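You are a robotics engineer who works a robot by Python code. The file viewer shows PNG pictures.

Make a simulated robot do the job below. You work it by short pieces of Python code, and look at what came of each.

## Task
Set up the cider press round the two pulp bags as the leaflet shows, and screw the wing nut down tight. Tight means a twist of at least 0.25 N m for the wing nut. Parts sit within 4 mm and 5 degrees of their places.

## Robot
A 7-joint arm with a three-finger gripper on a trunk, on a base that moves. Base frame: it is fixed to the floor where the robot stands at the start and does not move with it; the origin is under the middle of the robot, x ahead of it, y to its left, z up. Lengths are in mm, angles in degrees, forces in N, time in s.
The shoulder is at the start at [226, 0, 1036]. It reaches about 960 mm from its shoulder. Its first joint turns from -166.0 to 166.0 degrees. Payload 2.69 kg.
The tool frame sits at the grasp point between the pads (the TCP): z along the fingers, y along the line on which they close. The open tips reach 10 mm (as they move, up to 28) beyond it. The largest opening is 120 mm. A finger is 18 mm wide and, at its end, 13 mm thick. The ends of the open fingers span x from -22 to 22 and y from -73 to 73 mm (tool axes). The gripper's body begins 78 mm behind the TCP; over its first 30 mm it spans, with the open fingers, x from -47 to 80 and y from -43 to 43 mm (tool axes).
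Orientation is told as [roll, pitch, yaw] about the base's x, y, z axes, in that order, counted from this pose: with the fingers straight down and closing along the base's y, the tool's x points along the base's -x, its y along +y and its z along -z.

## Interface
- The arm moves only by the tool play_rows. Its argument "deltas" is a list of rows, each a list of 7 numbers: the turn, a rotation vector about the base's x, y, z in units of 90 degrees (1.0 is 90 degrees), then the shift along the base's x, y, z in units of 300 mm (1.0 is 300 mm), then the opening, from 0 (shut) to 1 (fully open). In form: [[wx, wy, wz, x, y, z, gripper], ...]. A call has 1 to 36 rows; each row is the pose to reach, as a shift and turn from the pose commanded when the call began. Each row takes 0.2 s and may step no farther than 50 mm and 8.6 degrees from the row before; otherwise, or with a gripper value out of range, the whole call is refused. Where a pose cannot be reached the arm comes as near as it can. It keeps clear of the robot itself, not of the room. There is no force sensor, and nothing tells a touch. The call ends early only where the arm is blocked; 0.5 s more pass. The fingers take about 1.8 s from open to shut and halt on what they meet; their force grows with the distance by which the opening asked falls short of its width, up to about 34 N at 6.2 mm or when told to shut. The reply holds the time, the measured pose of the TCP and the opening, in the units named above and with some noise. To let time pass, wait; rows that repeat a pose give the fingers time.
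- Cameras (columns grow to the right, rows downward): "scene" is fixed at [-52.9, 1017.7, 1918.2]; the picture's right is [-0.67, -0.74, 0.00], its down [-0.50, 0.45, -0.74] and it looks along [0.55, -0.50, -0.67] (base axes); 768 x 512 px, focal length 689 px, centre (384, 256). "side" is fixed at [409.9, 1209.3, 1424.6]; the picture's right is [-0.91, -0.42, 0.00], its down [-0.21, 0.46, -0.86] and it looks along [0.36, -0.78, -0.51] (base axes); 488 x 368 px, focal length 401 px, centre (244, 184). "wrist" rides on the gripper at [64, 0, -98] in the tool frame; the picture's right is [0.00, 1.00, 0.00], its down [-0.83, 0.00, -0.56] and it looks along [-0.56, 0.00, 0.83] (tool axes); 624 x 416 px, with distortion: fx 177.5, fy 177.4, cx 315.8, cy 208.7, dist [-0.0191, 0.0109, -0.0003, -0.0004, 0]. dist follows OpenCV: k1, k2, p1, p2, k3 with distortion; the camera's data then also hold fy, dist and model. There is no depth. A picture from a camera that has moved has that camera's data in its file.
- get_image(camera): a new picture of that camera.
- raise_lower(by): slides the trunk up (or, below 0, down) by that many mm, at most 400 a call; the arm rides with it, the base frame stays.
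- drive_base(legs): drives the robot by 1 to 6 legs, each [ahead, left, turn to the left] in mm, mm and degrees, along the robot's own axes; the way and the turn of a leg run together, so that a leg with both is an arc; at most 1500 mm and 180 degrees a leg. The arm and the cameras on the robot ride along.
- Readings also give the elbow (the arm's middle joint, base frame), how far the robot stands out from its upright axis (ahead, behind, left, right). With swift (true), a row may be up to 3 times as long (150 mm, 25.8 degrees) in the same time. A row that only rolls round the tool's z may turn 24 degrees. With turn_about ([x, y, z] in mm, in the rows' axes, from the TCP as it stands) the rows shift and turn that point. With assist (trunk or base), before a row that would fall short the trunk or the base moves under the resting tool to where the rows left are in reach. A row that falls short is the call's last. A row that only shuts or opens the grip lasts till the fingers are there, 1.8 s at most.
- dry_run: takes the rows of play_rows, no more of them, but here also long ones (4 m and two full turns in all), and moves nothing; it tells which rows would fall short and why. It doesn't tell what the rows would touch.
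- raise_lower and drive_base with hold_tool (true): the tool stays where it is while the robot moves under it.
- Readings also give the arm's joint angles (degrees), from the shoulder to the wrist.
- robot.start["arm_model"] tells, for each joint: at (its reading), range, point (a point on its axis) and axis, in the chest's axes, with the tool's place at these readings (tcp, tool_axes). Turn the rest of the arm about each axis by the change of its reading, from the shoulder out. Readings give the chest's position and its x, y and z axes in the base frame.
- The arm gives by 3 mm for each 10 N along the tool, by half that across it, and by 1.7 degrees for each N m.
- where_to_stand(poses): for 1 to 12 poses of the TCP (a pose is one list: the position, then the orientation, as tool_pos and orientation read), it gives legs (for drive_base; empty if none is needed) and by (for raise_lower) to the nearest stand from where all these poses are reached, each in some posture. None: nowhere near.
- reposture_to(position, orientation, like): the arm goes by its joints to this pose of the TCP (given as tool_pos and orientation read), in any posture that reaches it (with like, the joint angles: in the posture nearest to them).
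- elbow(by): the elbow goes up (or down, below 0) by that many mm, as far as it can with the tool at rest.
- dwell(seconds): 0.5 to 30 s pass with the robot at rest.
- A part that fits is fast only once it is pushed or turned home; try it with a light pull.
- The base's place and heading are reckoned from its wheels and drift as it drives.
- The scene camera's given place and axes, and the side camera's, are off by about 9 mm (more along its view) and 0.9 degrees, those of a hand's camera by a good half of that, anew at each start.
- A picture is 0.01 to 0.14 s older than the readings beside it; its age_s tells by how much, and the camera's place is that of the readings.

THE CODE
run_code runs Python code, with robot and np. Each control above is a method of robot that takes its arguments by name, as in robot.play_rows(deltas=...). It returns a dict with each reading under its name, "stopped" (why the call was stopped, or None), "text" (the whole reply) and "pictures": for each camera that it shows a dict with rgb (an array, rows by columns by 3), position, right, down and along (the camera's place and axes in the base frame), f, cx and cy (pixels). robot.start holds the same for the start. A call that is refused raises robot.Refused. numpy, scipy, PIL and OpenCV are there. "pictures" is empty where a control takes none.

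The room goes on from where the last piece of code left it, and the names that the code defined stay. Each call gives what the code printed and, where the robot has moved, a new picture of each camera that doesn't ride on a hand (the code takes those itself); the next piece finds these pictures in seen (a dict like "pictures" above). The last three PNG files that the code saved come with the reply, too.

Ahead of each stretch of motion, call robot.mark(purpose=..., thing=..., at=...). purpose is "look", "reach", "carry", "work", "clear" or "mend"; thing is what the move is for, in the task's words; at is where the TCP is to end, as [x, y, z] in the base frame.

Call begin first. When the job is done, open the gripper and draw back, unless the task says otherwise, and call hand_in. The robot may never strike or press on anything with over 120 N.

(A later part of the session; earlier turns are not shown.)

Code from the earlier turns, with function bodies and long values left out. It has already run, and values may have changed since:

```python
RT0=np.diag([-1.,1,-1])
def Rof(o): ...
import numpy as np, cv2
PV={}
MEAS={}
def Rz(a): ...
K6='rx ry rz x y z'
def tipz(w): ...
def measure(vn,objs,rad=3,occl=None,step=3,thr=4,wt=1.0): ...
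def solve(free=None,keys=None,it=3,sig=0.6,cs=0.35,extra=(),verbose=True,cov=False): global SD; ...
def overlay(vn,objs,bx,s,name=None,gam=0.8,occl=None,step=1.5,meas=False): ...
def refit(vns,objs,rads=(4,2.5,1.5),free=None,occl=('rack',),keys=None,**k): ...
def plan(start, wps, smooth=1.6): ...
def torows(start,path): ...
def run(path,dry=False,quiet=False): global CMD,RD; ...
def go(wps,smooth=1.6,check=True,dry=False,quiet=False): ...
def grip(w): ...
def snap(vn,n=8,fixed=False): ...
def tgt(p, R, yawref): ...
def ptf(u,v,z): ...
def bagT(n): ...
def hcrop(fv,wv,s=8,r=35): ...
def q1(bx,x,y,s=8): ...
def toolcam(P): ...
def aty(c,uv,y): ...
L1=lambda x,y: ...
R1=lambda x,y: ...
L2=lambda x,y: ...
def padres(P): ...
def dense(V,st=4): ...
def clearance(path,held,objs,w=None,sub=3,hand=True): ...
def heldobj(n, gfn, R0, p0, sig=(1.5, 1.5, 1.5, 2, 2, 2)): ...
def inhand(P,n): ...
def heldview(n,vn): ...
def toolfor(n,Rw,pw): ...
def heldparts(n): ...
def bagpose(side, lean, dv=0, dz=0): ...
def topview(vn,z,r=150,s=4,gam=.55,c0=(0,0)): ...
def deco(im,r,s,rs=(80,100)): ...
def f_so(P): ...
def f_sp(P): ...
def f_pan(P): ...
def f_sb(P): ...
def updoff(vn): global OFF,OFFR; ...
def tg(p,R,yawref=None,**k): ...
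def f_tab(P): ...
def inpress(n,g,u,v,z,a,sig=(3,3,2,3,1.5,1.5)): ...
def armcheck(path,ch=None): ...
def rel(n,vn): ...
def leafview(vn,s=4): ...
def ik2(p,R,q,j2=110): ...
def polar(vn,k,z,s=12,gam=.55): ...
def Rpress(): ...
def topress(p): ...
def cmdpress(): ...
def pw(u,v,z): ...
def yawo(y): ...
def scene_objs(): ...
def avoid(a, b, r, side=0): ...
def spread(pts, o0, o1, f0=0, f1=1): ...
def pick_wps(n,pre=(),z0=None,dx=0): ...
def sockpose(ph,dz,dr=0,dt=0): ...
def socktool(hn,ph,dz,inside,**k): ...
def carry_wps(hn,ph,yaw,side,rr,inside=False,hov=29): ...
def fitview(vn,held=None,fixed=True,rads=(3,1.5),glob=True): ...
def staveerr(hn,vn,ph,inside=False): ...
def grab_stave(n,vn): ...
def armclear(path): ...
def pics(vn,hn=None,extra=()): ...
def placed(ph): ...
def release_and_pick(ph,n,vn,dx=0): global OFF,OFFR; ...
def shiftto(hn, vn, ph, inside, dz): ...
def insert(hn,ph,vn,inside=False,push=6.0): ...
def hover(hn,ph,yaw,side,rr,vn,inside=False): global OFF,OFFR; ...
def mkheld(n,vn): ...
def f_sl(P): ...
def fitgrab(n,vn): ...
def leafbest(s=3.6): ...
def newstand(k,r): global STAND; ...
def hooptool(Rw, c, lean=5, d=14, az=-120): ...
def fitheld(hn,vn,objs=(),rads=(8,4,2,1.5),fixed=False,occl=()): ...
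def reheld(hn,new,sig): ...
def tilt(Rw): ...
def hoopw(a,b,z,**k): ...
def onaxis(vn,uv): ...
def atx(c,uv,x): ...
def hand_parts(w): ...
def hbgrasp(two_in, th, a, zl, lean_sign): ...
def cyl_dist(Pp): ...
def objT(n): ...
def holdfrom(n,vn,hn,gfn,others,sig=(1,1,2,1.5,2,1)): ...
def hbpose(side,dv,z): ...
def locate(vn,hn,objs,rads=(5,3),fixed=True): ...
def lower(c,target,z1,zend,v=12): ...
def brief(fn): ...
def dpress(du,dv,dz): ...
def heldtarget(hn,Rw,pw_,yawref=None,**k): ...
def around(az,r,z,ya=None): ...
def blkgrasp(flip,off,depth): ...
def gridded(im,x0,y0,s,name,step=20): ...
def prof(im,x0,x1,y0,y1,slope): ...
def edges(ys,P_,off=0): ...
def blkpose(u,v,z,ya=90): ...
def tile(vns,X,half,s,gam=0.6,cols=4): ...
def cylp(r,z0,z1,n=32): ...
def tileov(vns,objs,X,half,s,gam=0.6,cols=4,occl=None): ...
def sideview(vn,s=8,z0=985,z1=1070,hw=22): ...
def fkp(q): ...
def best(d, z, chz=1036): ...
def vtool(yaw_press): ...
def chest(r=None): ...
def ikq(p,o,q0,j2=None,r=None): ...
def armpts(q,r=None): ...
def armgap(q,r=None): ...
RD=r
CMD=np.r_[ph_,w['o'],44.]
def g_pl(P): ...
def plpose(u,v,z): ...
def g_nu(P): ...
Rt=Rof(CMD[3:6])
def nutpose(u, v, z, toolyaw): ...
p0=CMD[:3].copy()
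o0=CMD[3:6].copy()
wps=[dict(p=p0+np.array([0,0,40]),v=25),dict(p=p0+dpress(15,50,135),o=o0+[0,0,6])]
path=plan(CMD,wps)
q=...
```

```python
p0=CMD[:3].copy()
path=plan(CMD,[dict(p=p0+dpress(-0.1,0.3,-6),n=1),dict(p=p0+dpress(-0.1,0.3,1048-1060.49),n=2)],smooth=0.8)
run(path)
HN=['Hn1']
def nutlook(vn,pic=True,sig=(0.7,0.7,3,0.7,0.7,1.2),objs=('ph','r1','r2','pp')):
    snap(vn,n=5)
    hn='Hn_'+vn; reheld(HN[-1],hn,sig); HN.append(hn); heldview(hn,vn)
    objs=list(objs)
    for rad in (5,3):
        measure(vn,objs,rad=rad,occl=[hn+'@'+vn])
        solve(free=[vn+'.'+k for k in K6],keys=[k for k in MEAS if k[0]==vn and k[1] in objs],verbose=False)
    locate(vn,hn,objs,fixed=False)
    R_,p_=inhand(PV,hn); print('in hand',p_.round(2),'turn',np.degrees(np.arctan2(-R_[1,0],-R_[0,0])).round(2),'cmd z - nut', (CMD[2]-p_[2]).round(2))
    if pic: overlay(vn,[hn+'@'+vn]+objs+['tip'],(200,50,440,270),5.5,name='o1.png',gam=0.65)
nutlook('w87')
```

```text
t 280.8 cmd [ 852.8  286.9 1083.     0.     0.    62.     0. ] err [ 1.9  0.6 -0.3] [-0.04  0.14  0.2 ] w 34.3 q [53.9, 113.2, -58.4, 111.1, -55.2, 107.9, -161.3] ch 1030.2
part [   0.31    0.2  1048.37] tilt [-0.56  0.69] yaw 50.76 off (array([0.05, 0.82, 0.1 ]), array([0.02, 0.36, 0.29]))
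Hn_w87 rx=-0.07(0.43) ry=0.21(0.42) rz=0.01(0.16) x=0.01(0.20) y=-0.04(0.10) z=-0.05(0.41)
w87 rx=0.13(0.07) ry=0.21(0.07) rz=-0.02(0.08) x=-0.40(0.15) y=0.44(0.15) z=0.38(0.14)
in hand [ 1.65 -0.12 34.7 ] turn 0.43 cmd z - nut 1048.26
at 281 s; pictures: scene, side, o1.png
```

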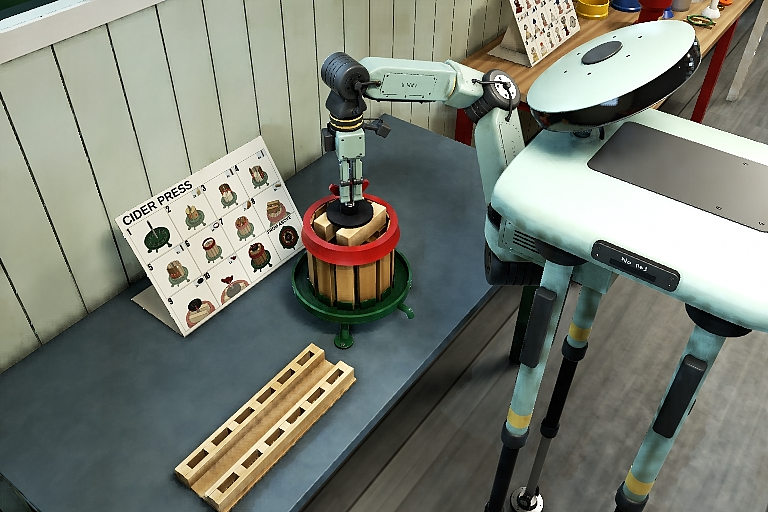

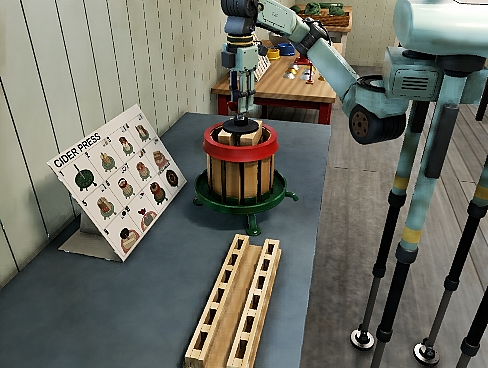

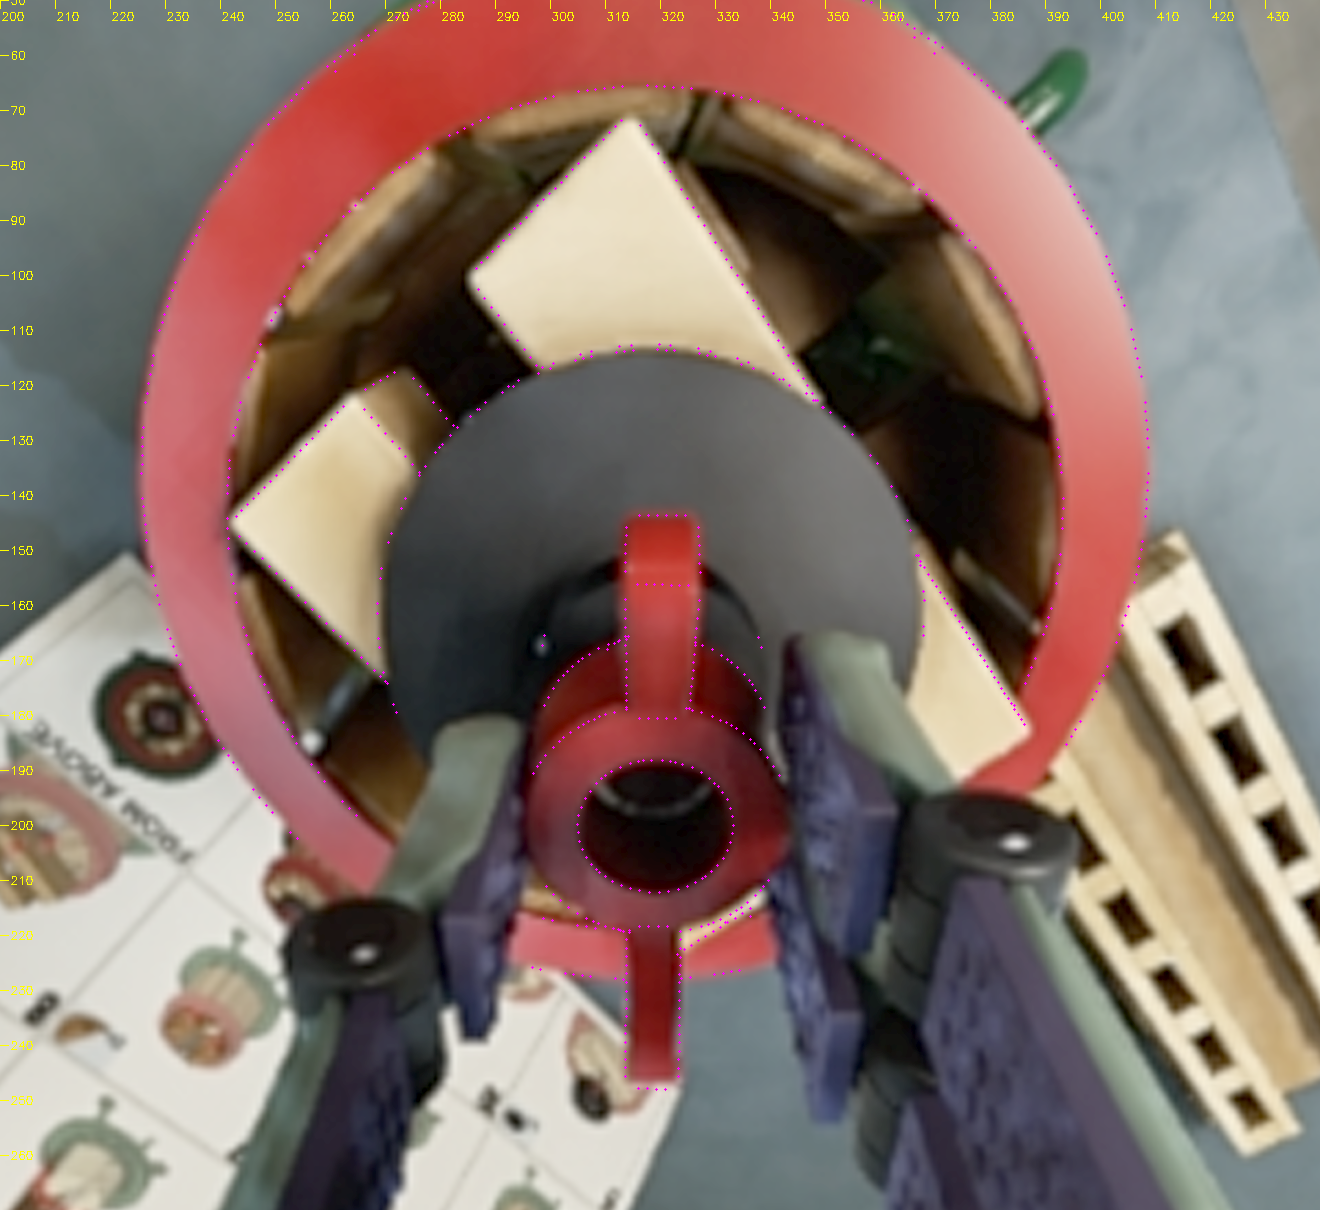

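```python
go([dict(p=CMD[:3]+[0,0,-5],n=2)],smooth=0.5)
nutlook('w88')
```

```text
t 281.7 cmd [ 852.8  286.9 1078.     0.     0.    62.     0. ] err [1.6 0.6 0.1] [-0.04  0.14  0.2 ] w 34.3 q [53.9, 112.8, -58.8, 111.7, -55.6, 107.6, -161.2] ch 1030.2
part [   0.52   -0.51 1043.18] tilt [-0.74  0.43] yaw 50.88 off (array([0.45, 0.29, 0.14]), array([0.03, 0.38, 0.3 ]))
Hn_w88 rx=0.34(0.39) ry=-0.03(0.39) rz=-0.12(0.15) x=0.15(0.20) y=0.20(0.09) z=0.23(0.40)
w88 rx=0.12(0.07) ry=0.17(0.07) rz=-0.01(0.08) x=-0.09(0.15) y=0.50(0.14) z=-0.25(0.14)
in hand [ 1.78 -0.12 34.92] turn 0.31 cmd z - nut 1043.03
at 282 s; pictures: scene, side, o1.png
```

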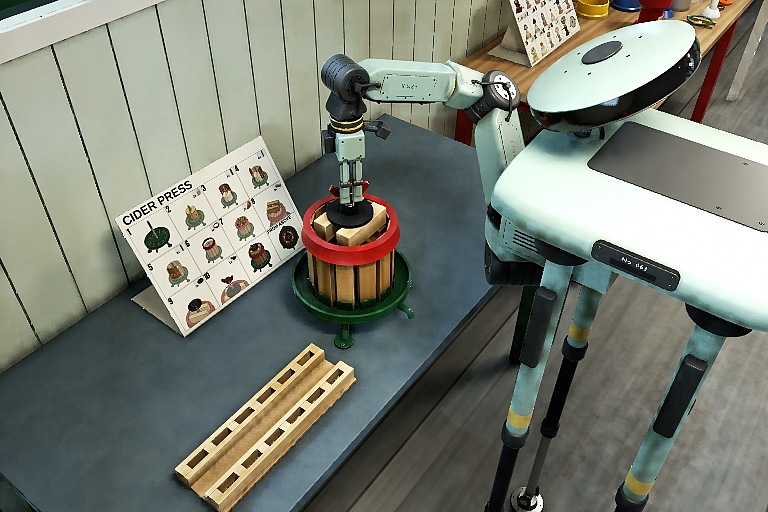

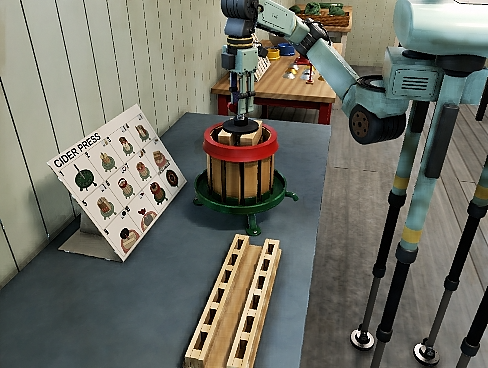

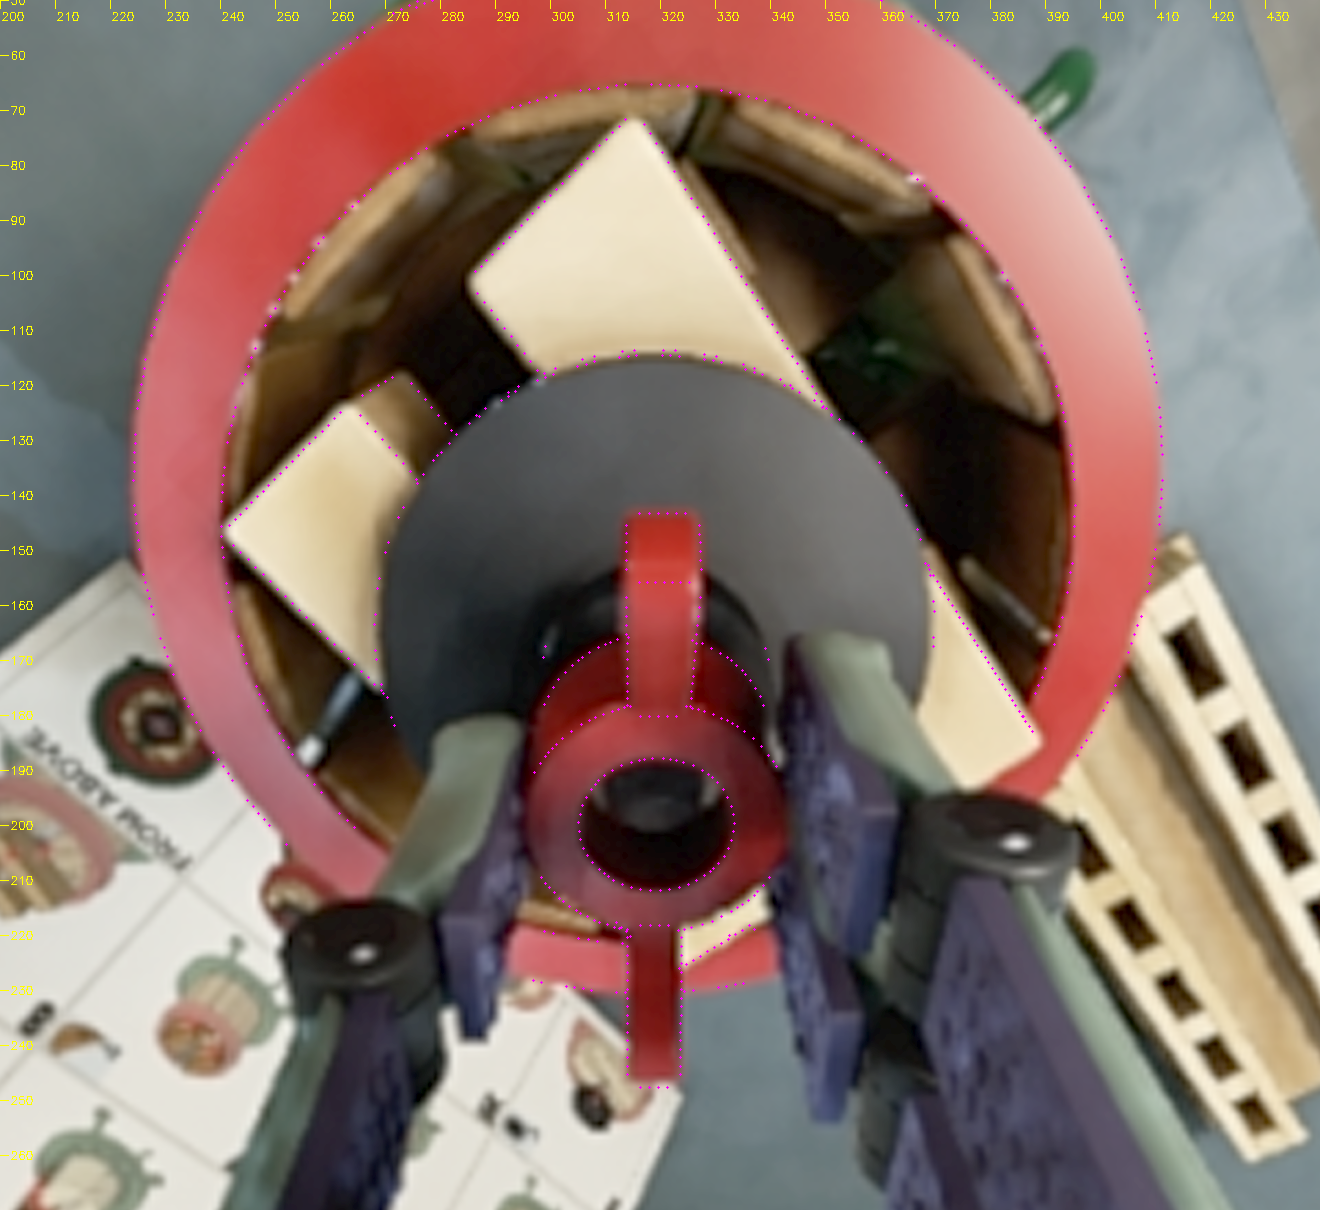

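```python
go([dict(p=CMD[:3]+[0,0,-6],n=2)],smooth=0.5)
nutlook('w89')
```

```text
t 282.5 cmd [ 852.8  286.9 1072.     0.     0.    62.     0. ] err [1.6 0.6 6. ] [0.  0.  0.1] w 34.3 q [53.9, 112.7, -58.8, 111.7, -55.8, 107.5, -161.2] ch 1030.6
part [   0.59   -0.43 1043.06] tilt [-0.68  0.27] yaw 50.71 off (array([0.34, 0.32, 6.08]), array([0.05, 0.25, 0.29]))
Hn_w89 rx=-0.02(0.42) ry=-0.06(0.39) rz=0.17(0.16) x=-0.04(0.20) y=-0.08(0.10) z=0.05(0.40)
w89 rx=0.10(0.07) ry=0.21(0.07) rz=0.03(0.08) x=-0.59(0.15) y=0.13(0.15) z=0.05(0.14)
in hand [ 1.7  -0.18 34.98] turn 0.48 cmd z - nut 1036.98
at 283 s; pictures: scene, side, o1.png
```

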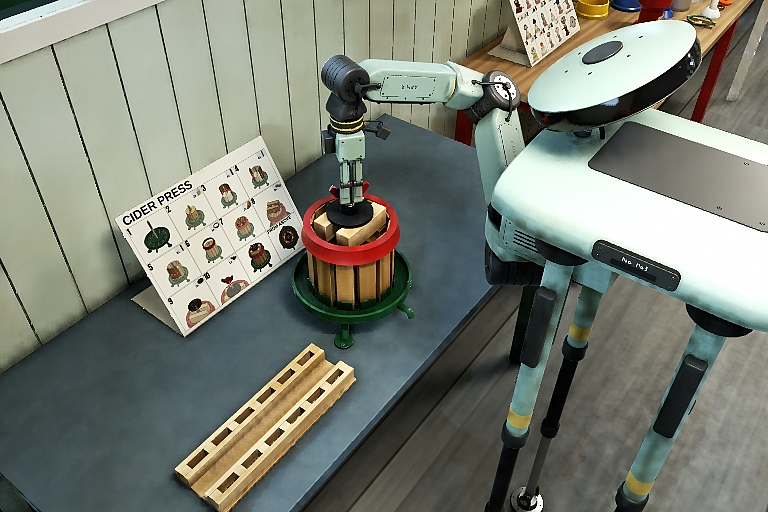

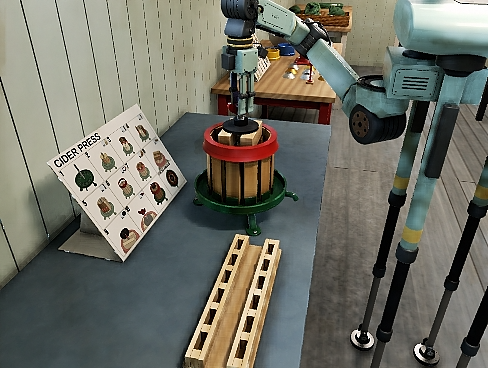

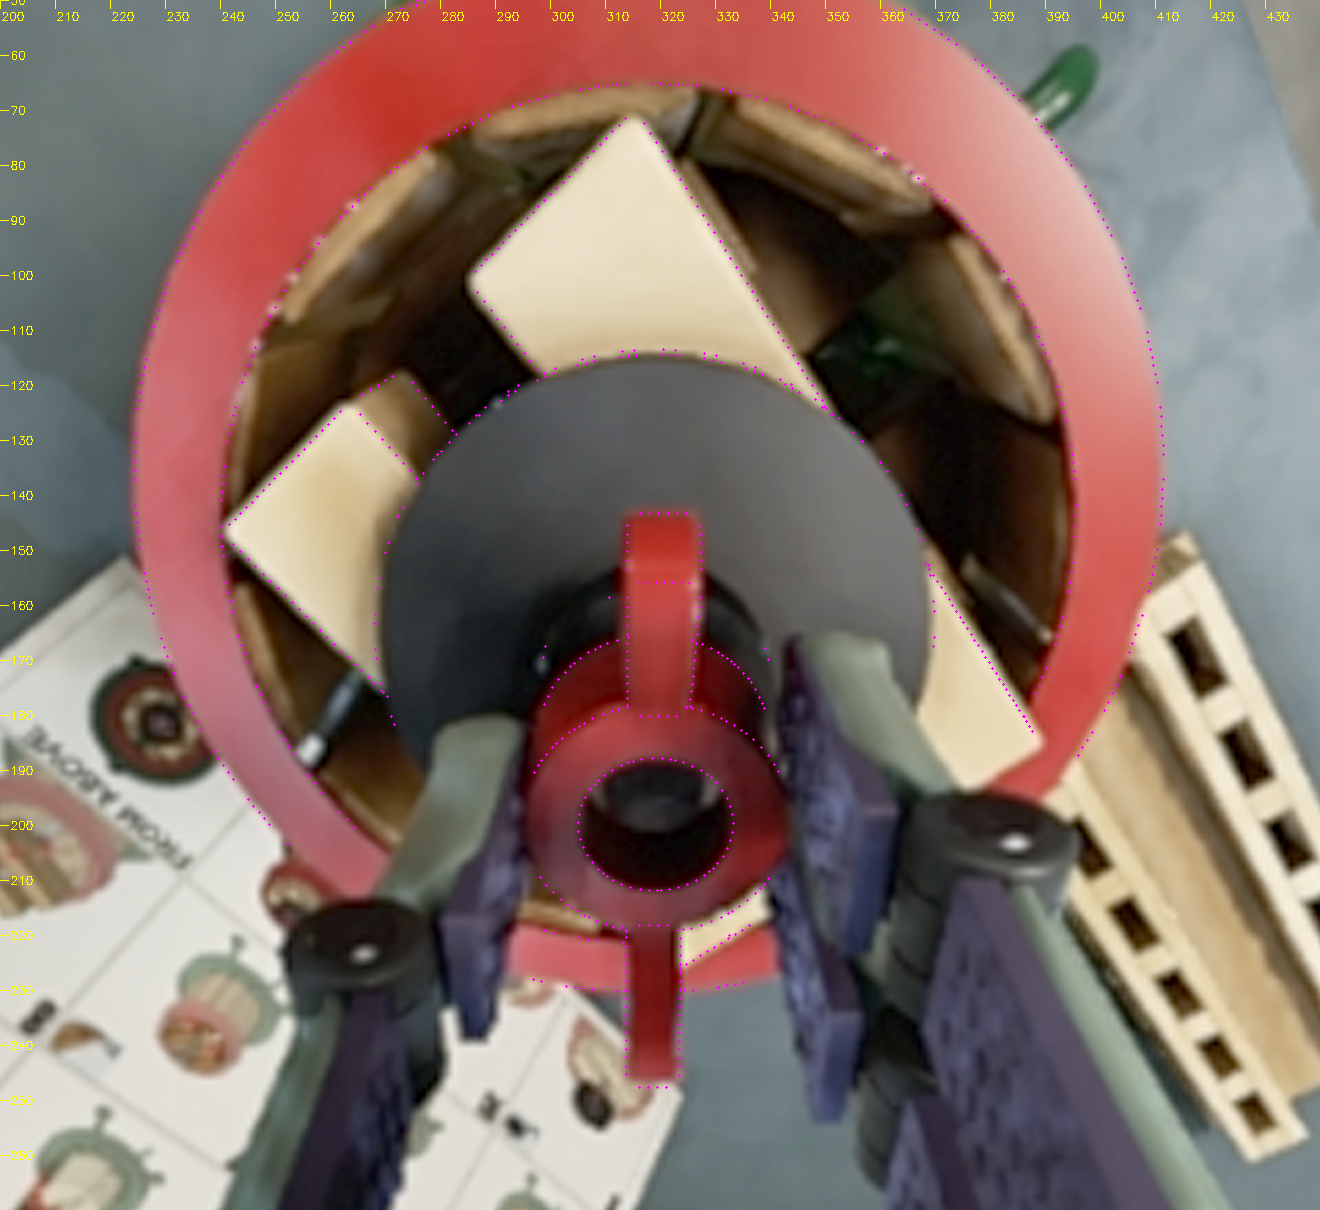

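```python
def stroke(dyaw,dz,ecc=(0,0),step=16,dz0=0,ramp=True,g=0):
    # roll by dyaw about the vertical through the point ecc (tool x,y), sinking by dz
    n=int(np.ceil(abs(dyaw)/step))+(1 if ramp else 0)
    wts=np.ones(n)
    if ramp and n>2: wts[0]=wts[-1]=0.5
    f=np.cumsum(wts)/wts.sum()
    e=np.array([ecc[0],ecc[1],0.]); ax=CMD[:3]+Rof(CMD[3:6])@e
    out=[]
    for i,x in enumerate(f):
        o=CMD[3:6]+[0,0,dyaw*x]
        p=ax-Rof(o)@e+np.array([0,0,dz*x+dz0*min(1,(i+1)/2)])
        out.append(np.r_[p,o,g])
    return np.array(out)
robot.mark(purpose='work',thing='wing nut',at=[float(x) for x in CMD[:3]+[0,0,2]])
ECC=(1.6,-0.15)
try:
    run(stroke(-140,-0.8,ECC,step=14,dz0=2))
except robot.Refused as e:
    print('refused',e)
    run(stroke(-140,-0.8,ECC,step=8.2,dz0=2))
nutlook('w90')
```

```text
t 285.2 cmd [ 852.6  283.9 1073.2    0.     0.   -78.     0. ] err [ 0.8 -0.6  3.1] [ 0.31 -0.03  0.4 ] w 34.3 q [57.4, 116.4, -60.7, 112.5, -53.5, 103.3, -24.4] ch 1031.3
part [   0.68    0.48 1041.64] tilt [0.7  0.29] yaw -88.46 off (array([0.19, 0.7 , 3.22]), array([0.5 , 0.02, 0.33]))
Hn_w90 rx=-0.10(0.41) ry=-0.41(0.39) rz=-0.79(0.15) x=0.31(0.20) y=-0.05(0.09) z=-0.24(0.40)
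w90 rx=0.15(0.07) ry=0.03(0.08) rz=-0.16(0.08) x=0.15(0.15) y=0.63(0.13) z=-0.37(0.13)
in hand [ 1.76 -0.2  34.75] turn -0.32 cmd z - nut 1038.41
at 285 s; pictures: scene, side, o1.png
```

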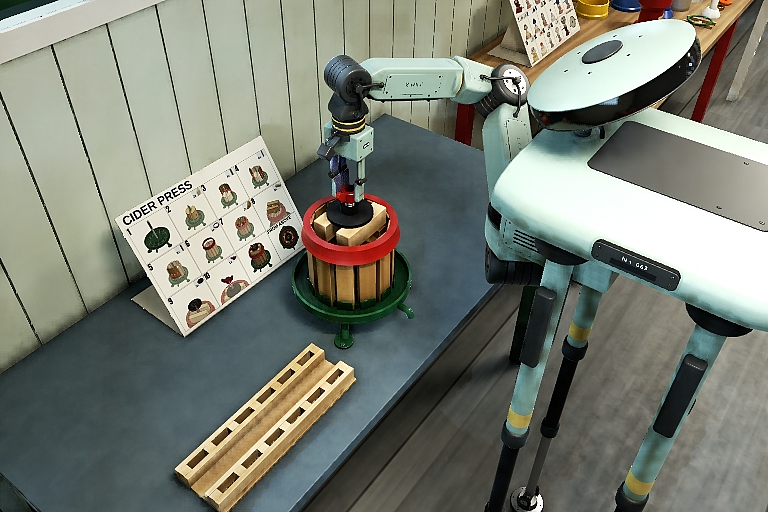

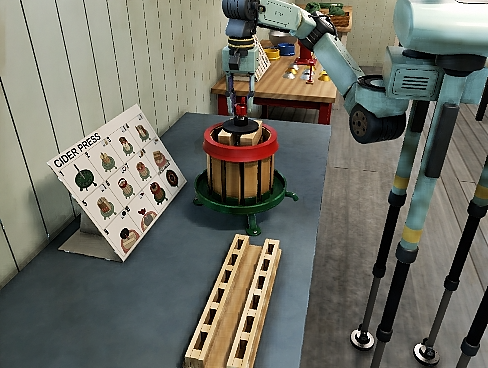

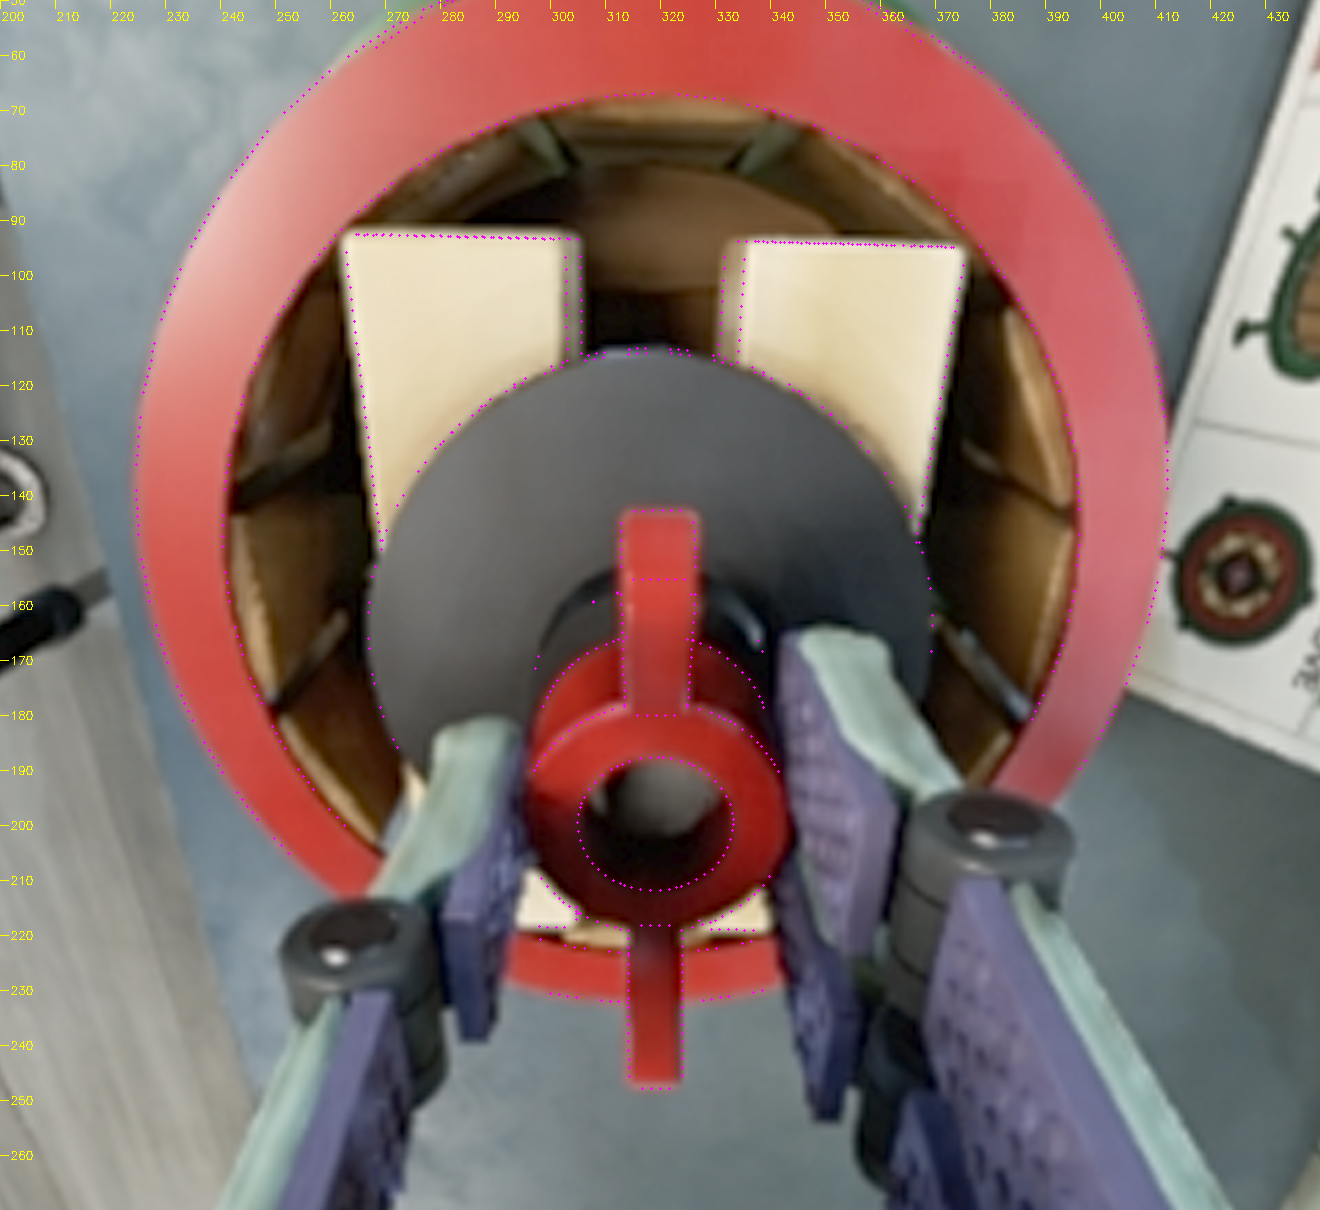

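```python
path=stroke(-192,0.3,(1.7,-0.15),step=20)
print(run(path,dry=True))
run(path)
TH=332
nutlook('w91')
print([round(tipz(x),1) for x in (35,60,80,90,96,110)])
```

```text
every row is in reach
t 287.8 cmd [ 852.   287.3 1073.5    0.     0.  -270.     0. ] err [1.7 1.1 0.9] [ 0.1 -0.2  0.3] w 34.3 q [59.7, 121.3, -63.0, 112.5, -50.7, 99.1, 164.8] ch 1029.4
part [   0.72   -0.53 1039.6 ] tilt [-0.39 -0.11] yaw 80.19 off (array([0.45, 0.3 , 0.54]), array([ 0.12, -0.06,  0.62]))
Hn_w91 rx=-0.24(0.38) ry=0.27(0.41) rz=-0.37(0.16) x=0.08(0.21) y=0.06(0.10) z=-0.35(0.40)
w91 rx=0.08(0.07) ry=0.12(0.08) rz=0.22(0.07) x=-0.16(0.15) y=0.26(0.13) z=-0.40(0.13)
in hand [ 2.    0.   34.39] turn -0.68 cmd z - nut 1039.06
[np.float64(28.0), np.float64(26.6), np.float64(23.4), np.float64(21.1), np.float64(19.4), np.float64(14.4)]
at 288 s; pictures: scene, side, o1.png
```

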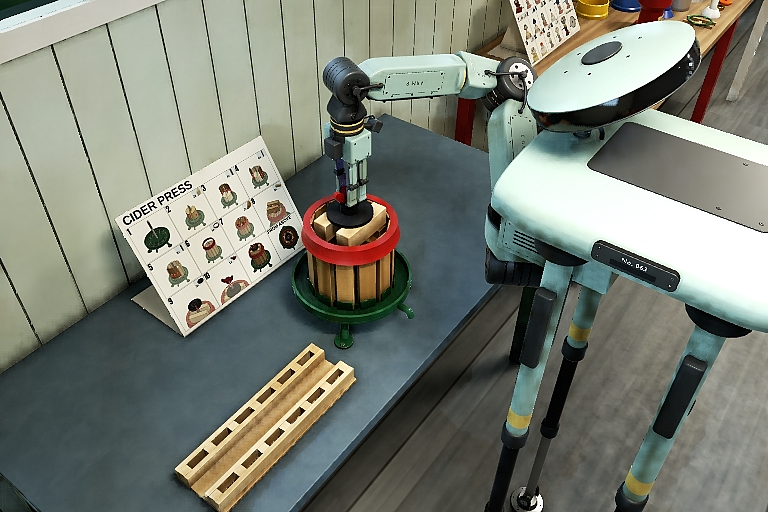

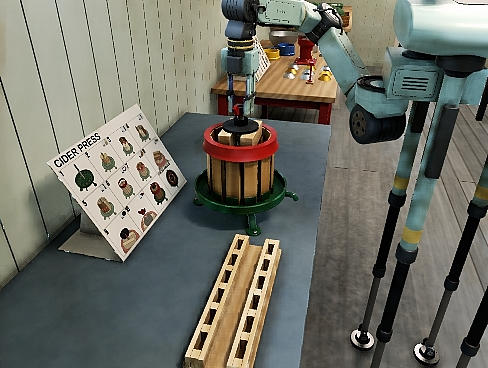

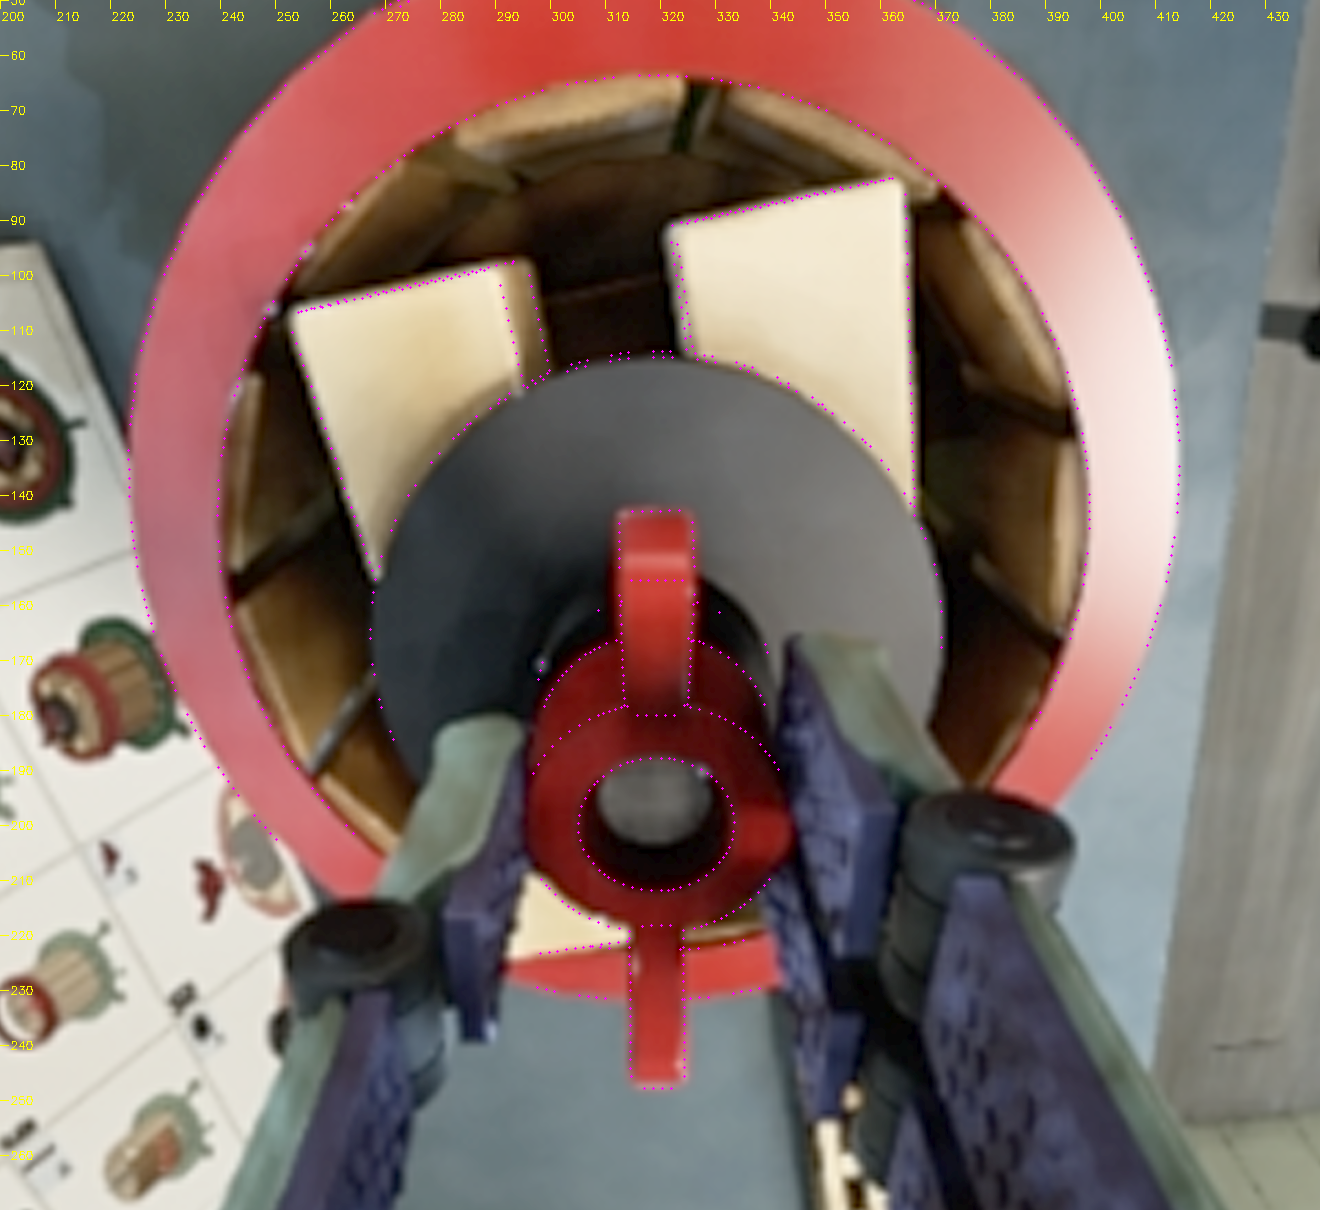

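```python
OFF=np.array([0.2,0.5,0.3]); OFFR=np.eye(3)
AXC=tg(ptf(0.35,0,1074),vtool(0))['p']; print(AXC)
def rewind(yaw_to,z):
    dy=yaw_to-CMD[5]; n=int(np.ceil(abs(dy)/23.5))+1
    wts=np.ones(n); wts[0]=wts[-1]=0.5; f=np.cumsum(wts)/wts.sum()
    pe=np.r_[AXC[:2],z]
    out=[np.r_[CMD[:6],86]]
    for i,x in enumerate(f):
        out.append(np.r_[CMD[:3]+(pe-CMD[:3])*x,CMD[3:5],CMD[5]+dy*x,96 if i<n-1 else 80])
    out.append(np.r_[out[-1][:6],0])
    return np.array(out)
path=rewind(66,1073.9); print(len(path),run(path,dry=True))
robot.mark(purpose='work',thing='wing nut',at=[float(x) for x in path[-1][:3]])
run(path)
def nutprior(turn):
    # new prior for the nut in the hand: on the roll axis, lagging by `turn` degrees
    hn='Hn_p%d'%len(HN); heldobj(hn,g_nu,Rz(-turn)@np.diag([-1.,1,-1]),np.array([0,0,34.5]),(0.7,0.7,3,1,1,1)); HN.append(hn)
nutprior(24)
nutlook('w92',sig=(0.7,0.7,3,1.5,1,1.2))
```

```text
[ 851.81  285.57 1073.7 ]
18 every row is in reach
t 293.5 cmd [ 851.8  285.6 1073.9    0.     0.    66.     0. ] err [ 1.5  1.3 -1.2] [-0.04 -0.09  0.  ] w 35.0 q [50.1, 106.3, -55.4, 112.6, -59.6, 113.3, -160.8] ch 1030.0
part [   0.54   -0.37 1039.51] tilt [-0.27  0.05] yaw 80.1 off (array([ 1.  ,  0.55, -0.12]), array([-0.01,  0.01,  0.19]))
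Hn_w92 rx=0.11(0.44) ry=0.23(0.38) rz=-1.02(0.20) x=0.42(0.21) y=0.41(0.11) z=-0.23(0.40)
w92 rx=0.13(0.07) ry=0.13(0.07) rz=0.04(0.08) x=-0.13(0.15) y=0.34(0.13) z=0.37(0.13)
in hand [ 0.56  0.34 34.27] turn -25.02 cmd z - nut 1039.63
at 294 s; pictures: scene, side, o1.png
```

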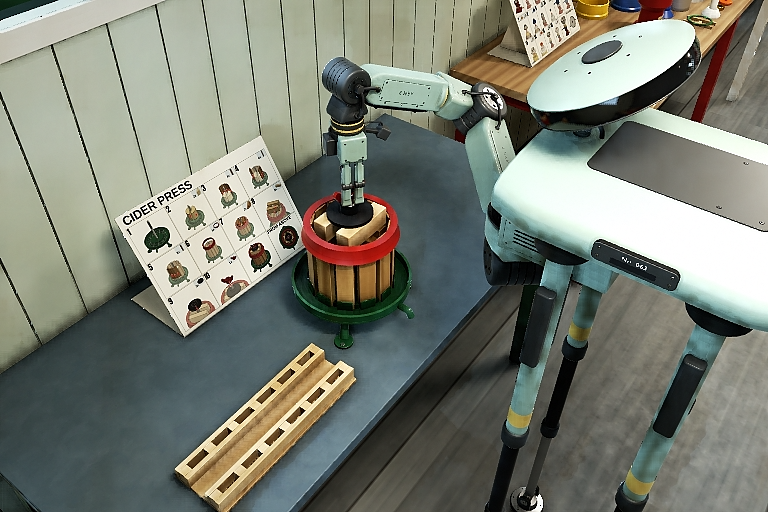

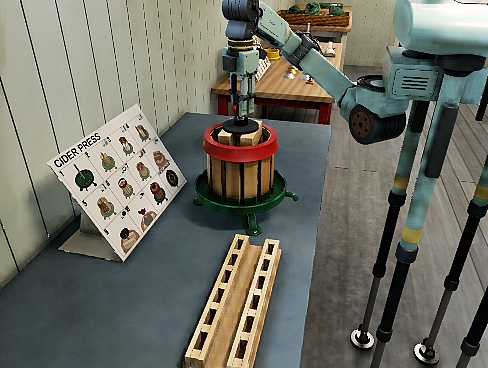

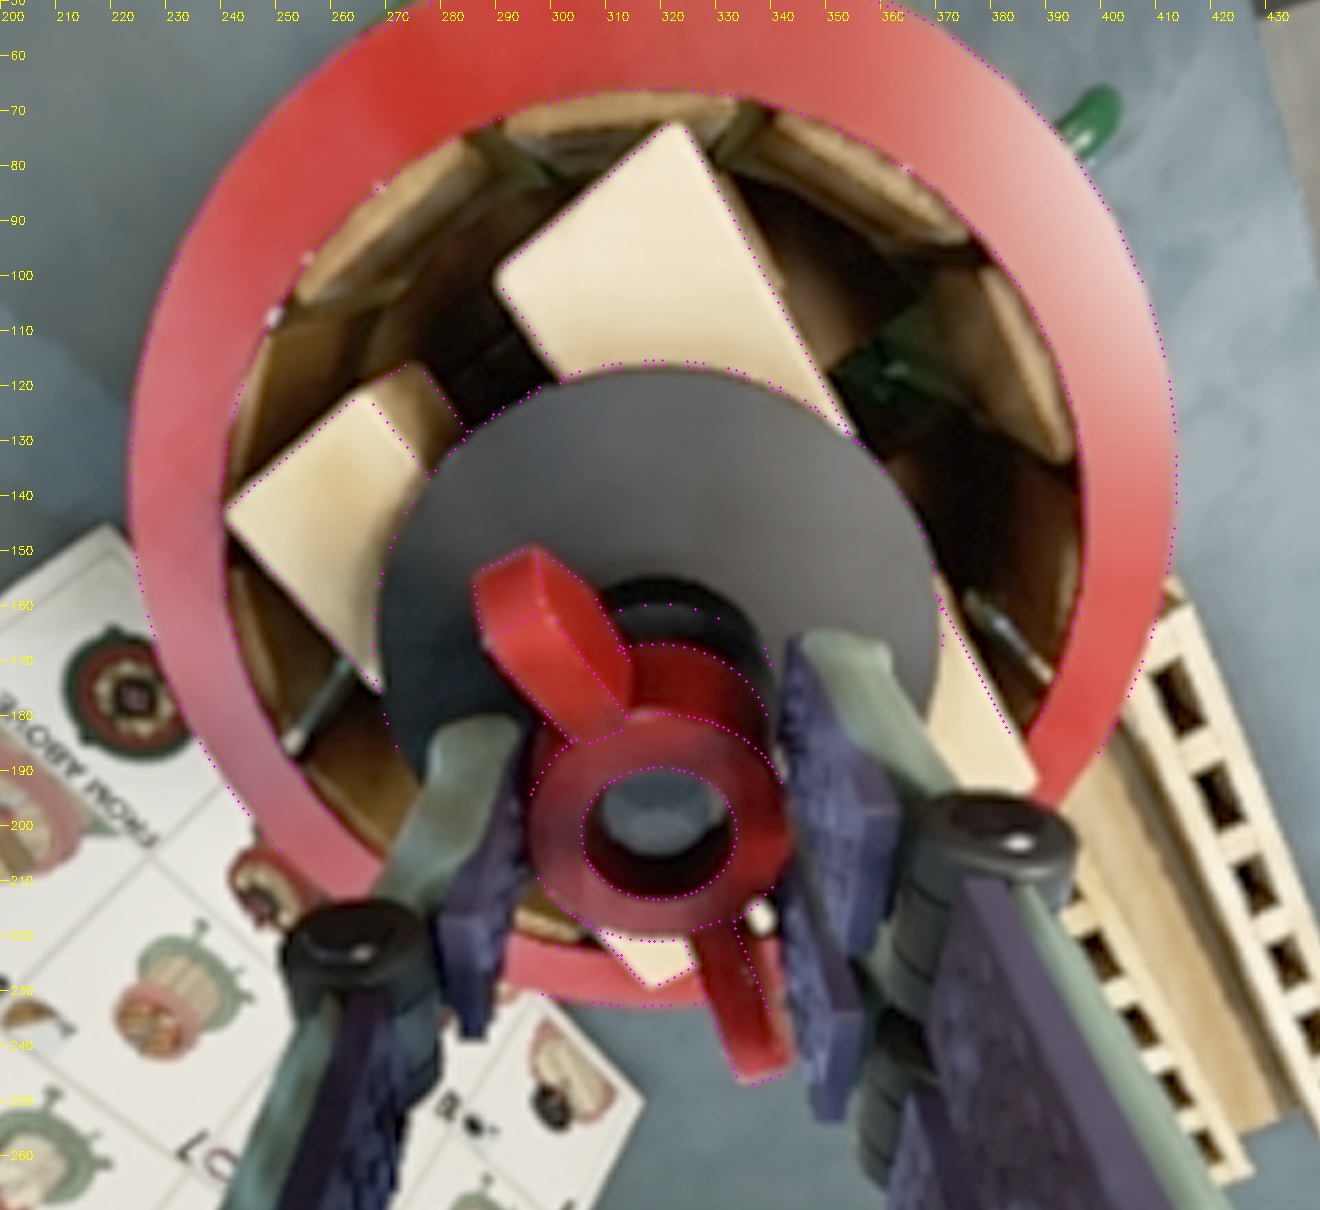

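```python
path=stroke(-340,-3.9,(0.3,0.2),step=22.5)
t_=run(path,dry=True); print(t_); assert 'every row' in t_
robot.mark(purpose='work',thing='wing nut',at=[float(x) for x in path[-1][:3]])
run(path)
TH+=340
nutlook('w93')
```

```text
every row is in reach
t 297.3 cmd [ 851.7  285.7 1070.     0.     0.  -274.     0. ] err [ 1.6  0.9 -0.2] [-0.21 -0.09  0.  ] w 35.0 q [59.8, 121.1, -63.5, 113.0, -51.1, 98.7, 169.0] ch 1029.6
part [   0.69   -0.54 1035.84] tilt [-0.29 -0.04] yaw 101.28 off (array([ 1.08,  0.31, -0.02]), array([-0.16, -0.04,  0.39]))
Hn_w93 rx=-0.05(0.47) ry=-0.11(0.41) rz=-0.98(0.22) x=-0.20(0.23) y=0.01(0.12) z=-0.13(0.43)
w93 rx=0.08(0.07) ry=0.10(0.08) rz=0.22(0.07) x=-0.94(0.15) y=0.07(0.13) z=-0.13(0.12)
in hand [ 0.3   0.37 34.14] turn -26.0 cmd z - nut 1035.86
at 297 s; pictures: scene, side, o1.png
```

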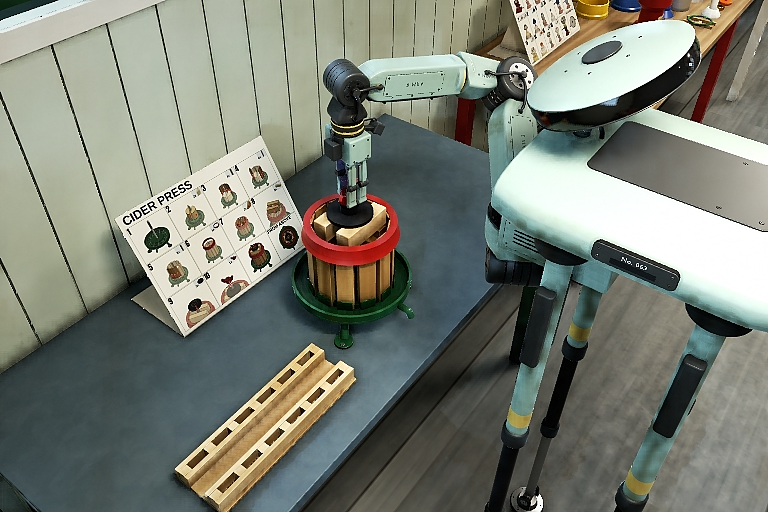

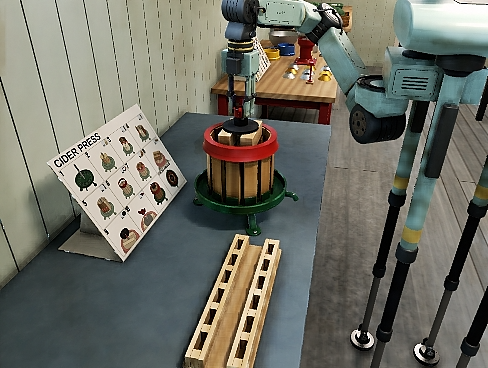

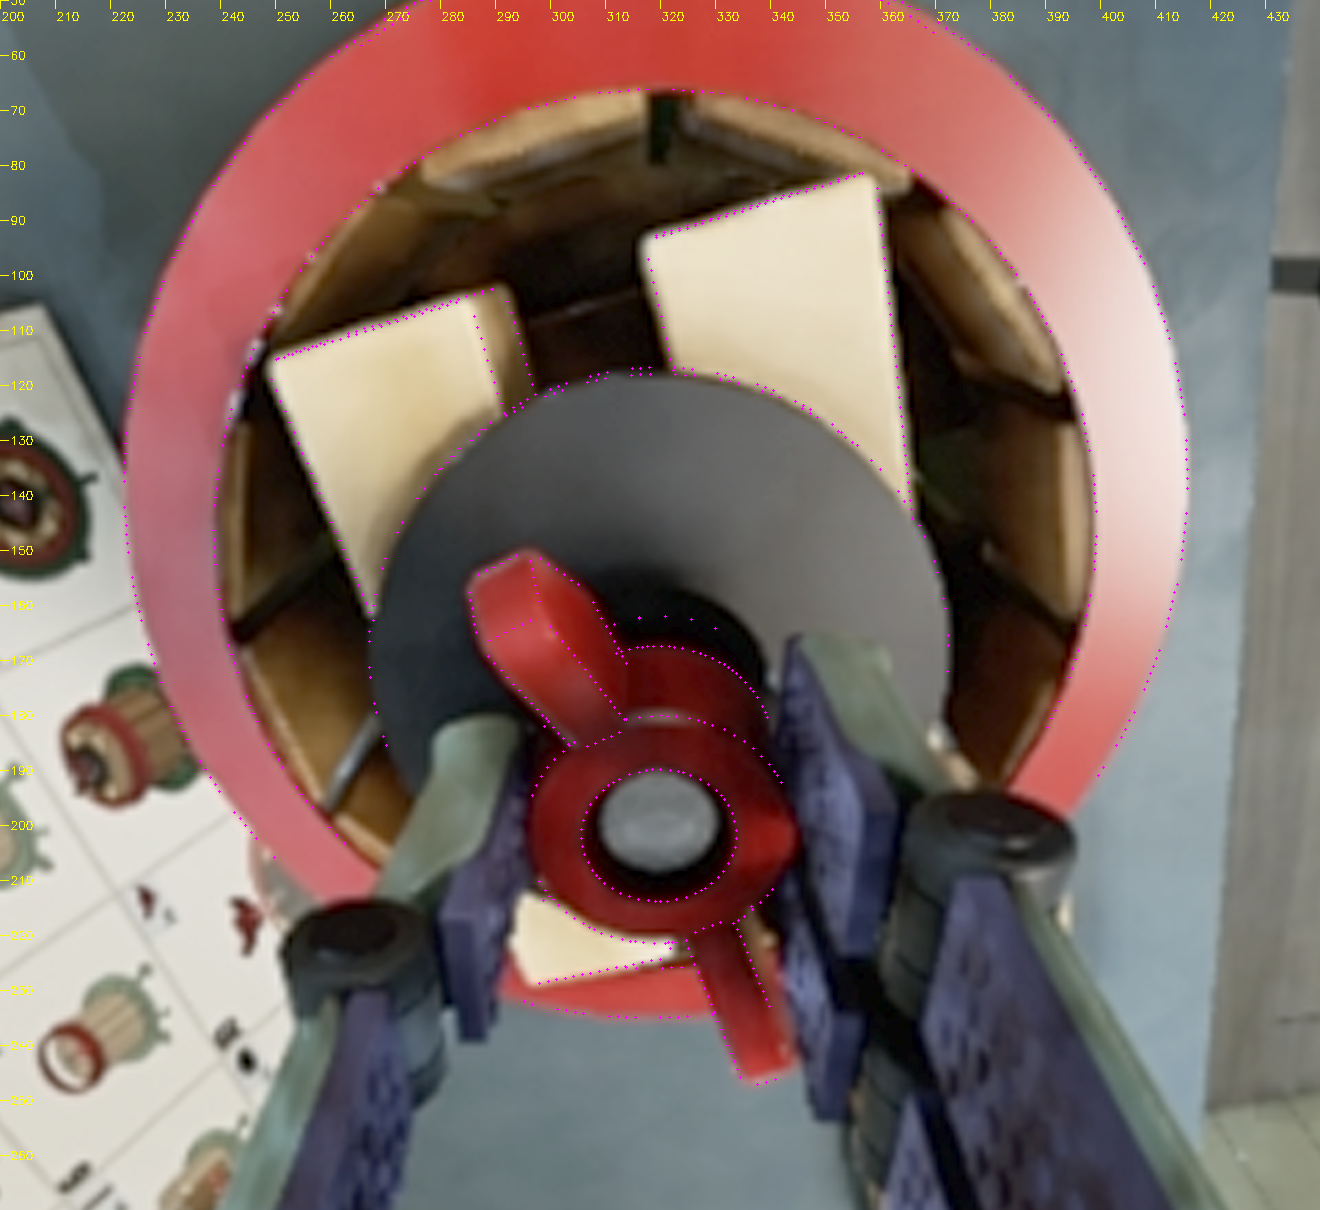

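```python
path=rewind(-47,1070.2); t_=run(path,dry=True); assert 'every row' in t_,t_
robot.mark(purpose='work',thing='wing nut',at=[float(x) for x in path[-1][:3]])
run(path)
nutprior(-20.6)
nutlook('w94',sig=(0.7,0.7,3,1.5,1,1.2),pic=False)
R_,p_=inhand(PV,HN[-1]); assert 33.5<RD['width']<36 and abs(p_[0])<2 and abs(p_[1])<1.2
path=stroke(-227,-2.5,(p_[0]-0.2,p_[1]-0.1),step=22.7)
t_=run(path,dry=True); assert 'every row' in t_,t_
run(path); TH+=227
nutlook('w95')
```

```text
t 301.8 cmd [ 851.8  285.6 1070.2    0.     0.   -47.     0. ] err [1.  1.3 0. ] [ 0.   0.  -0.1] w 35.0 q [53.4, 110.6, -58.3, 113.1, -56.9, 108.2, -50.6] ch 1029.8
part [   0.62    0.63 1035.97] tilt [0.37 0.26] yaw -78.93 off (array([-0.55,  1.76,  0.25]), array([ 0.18,  0.25, -0.04]))
Hn_w94 rx=-0.03(0.43) ry=0.15(0.38) rz=0.18(0.17) x=-1.31(0.21) y=0.27(0.11) z=-0.02(0.39)
w94 rx=0.07(0.08) ry=0.16(0.07) rz=-0.09(0.07) x=-0.90(0.14) y=0.62(0.15) z=-0.14(0.12)
in hand [-1.22  0.29 34.48] turn 20.78 cmd z - nut 1035.72
t 304.4 cmd [ 853.   283.2 1067.7    0.     0.  -274.     0. ] err [0.8 1.  0.5] [ 0.29 -0.12  0.2 ] w 34.8 q [59.9, 120.2, -63.3, 113.3, -51.4, 98.8, 169.1] ch 1029.5
part [   0.64   -0.21 1033.01] tilt [-0.58  0.14] yaw 56.92 off (array([-0.14,  1.88,  0.16]), array([0.28, 0.04, 0.38]))
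Hn_w95 rx=0.08(0.43) ry=0.72(0.40) rz=-2.43(0.18) x=0.17(0.23) y=0.26(0.11) z=0.37(0.42)
w95 rx=0.01(0.07) ry=0.11(0.08) rz=0.13(0.07) x=-0.32(0.15) y=0.52(0.13) z=-0.53(0.12)
in hand [-0.61  0.54 34.86] turn 18.35 cmd z - nut 1032.84
at 304 s; pictures: scene, side, o1.png
```

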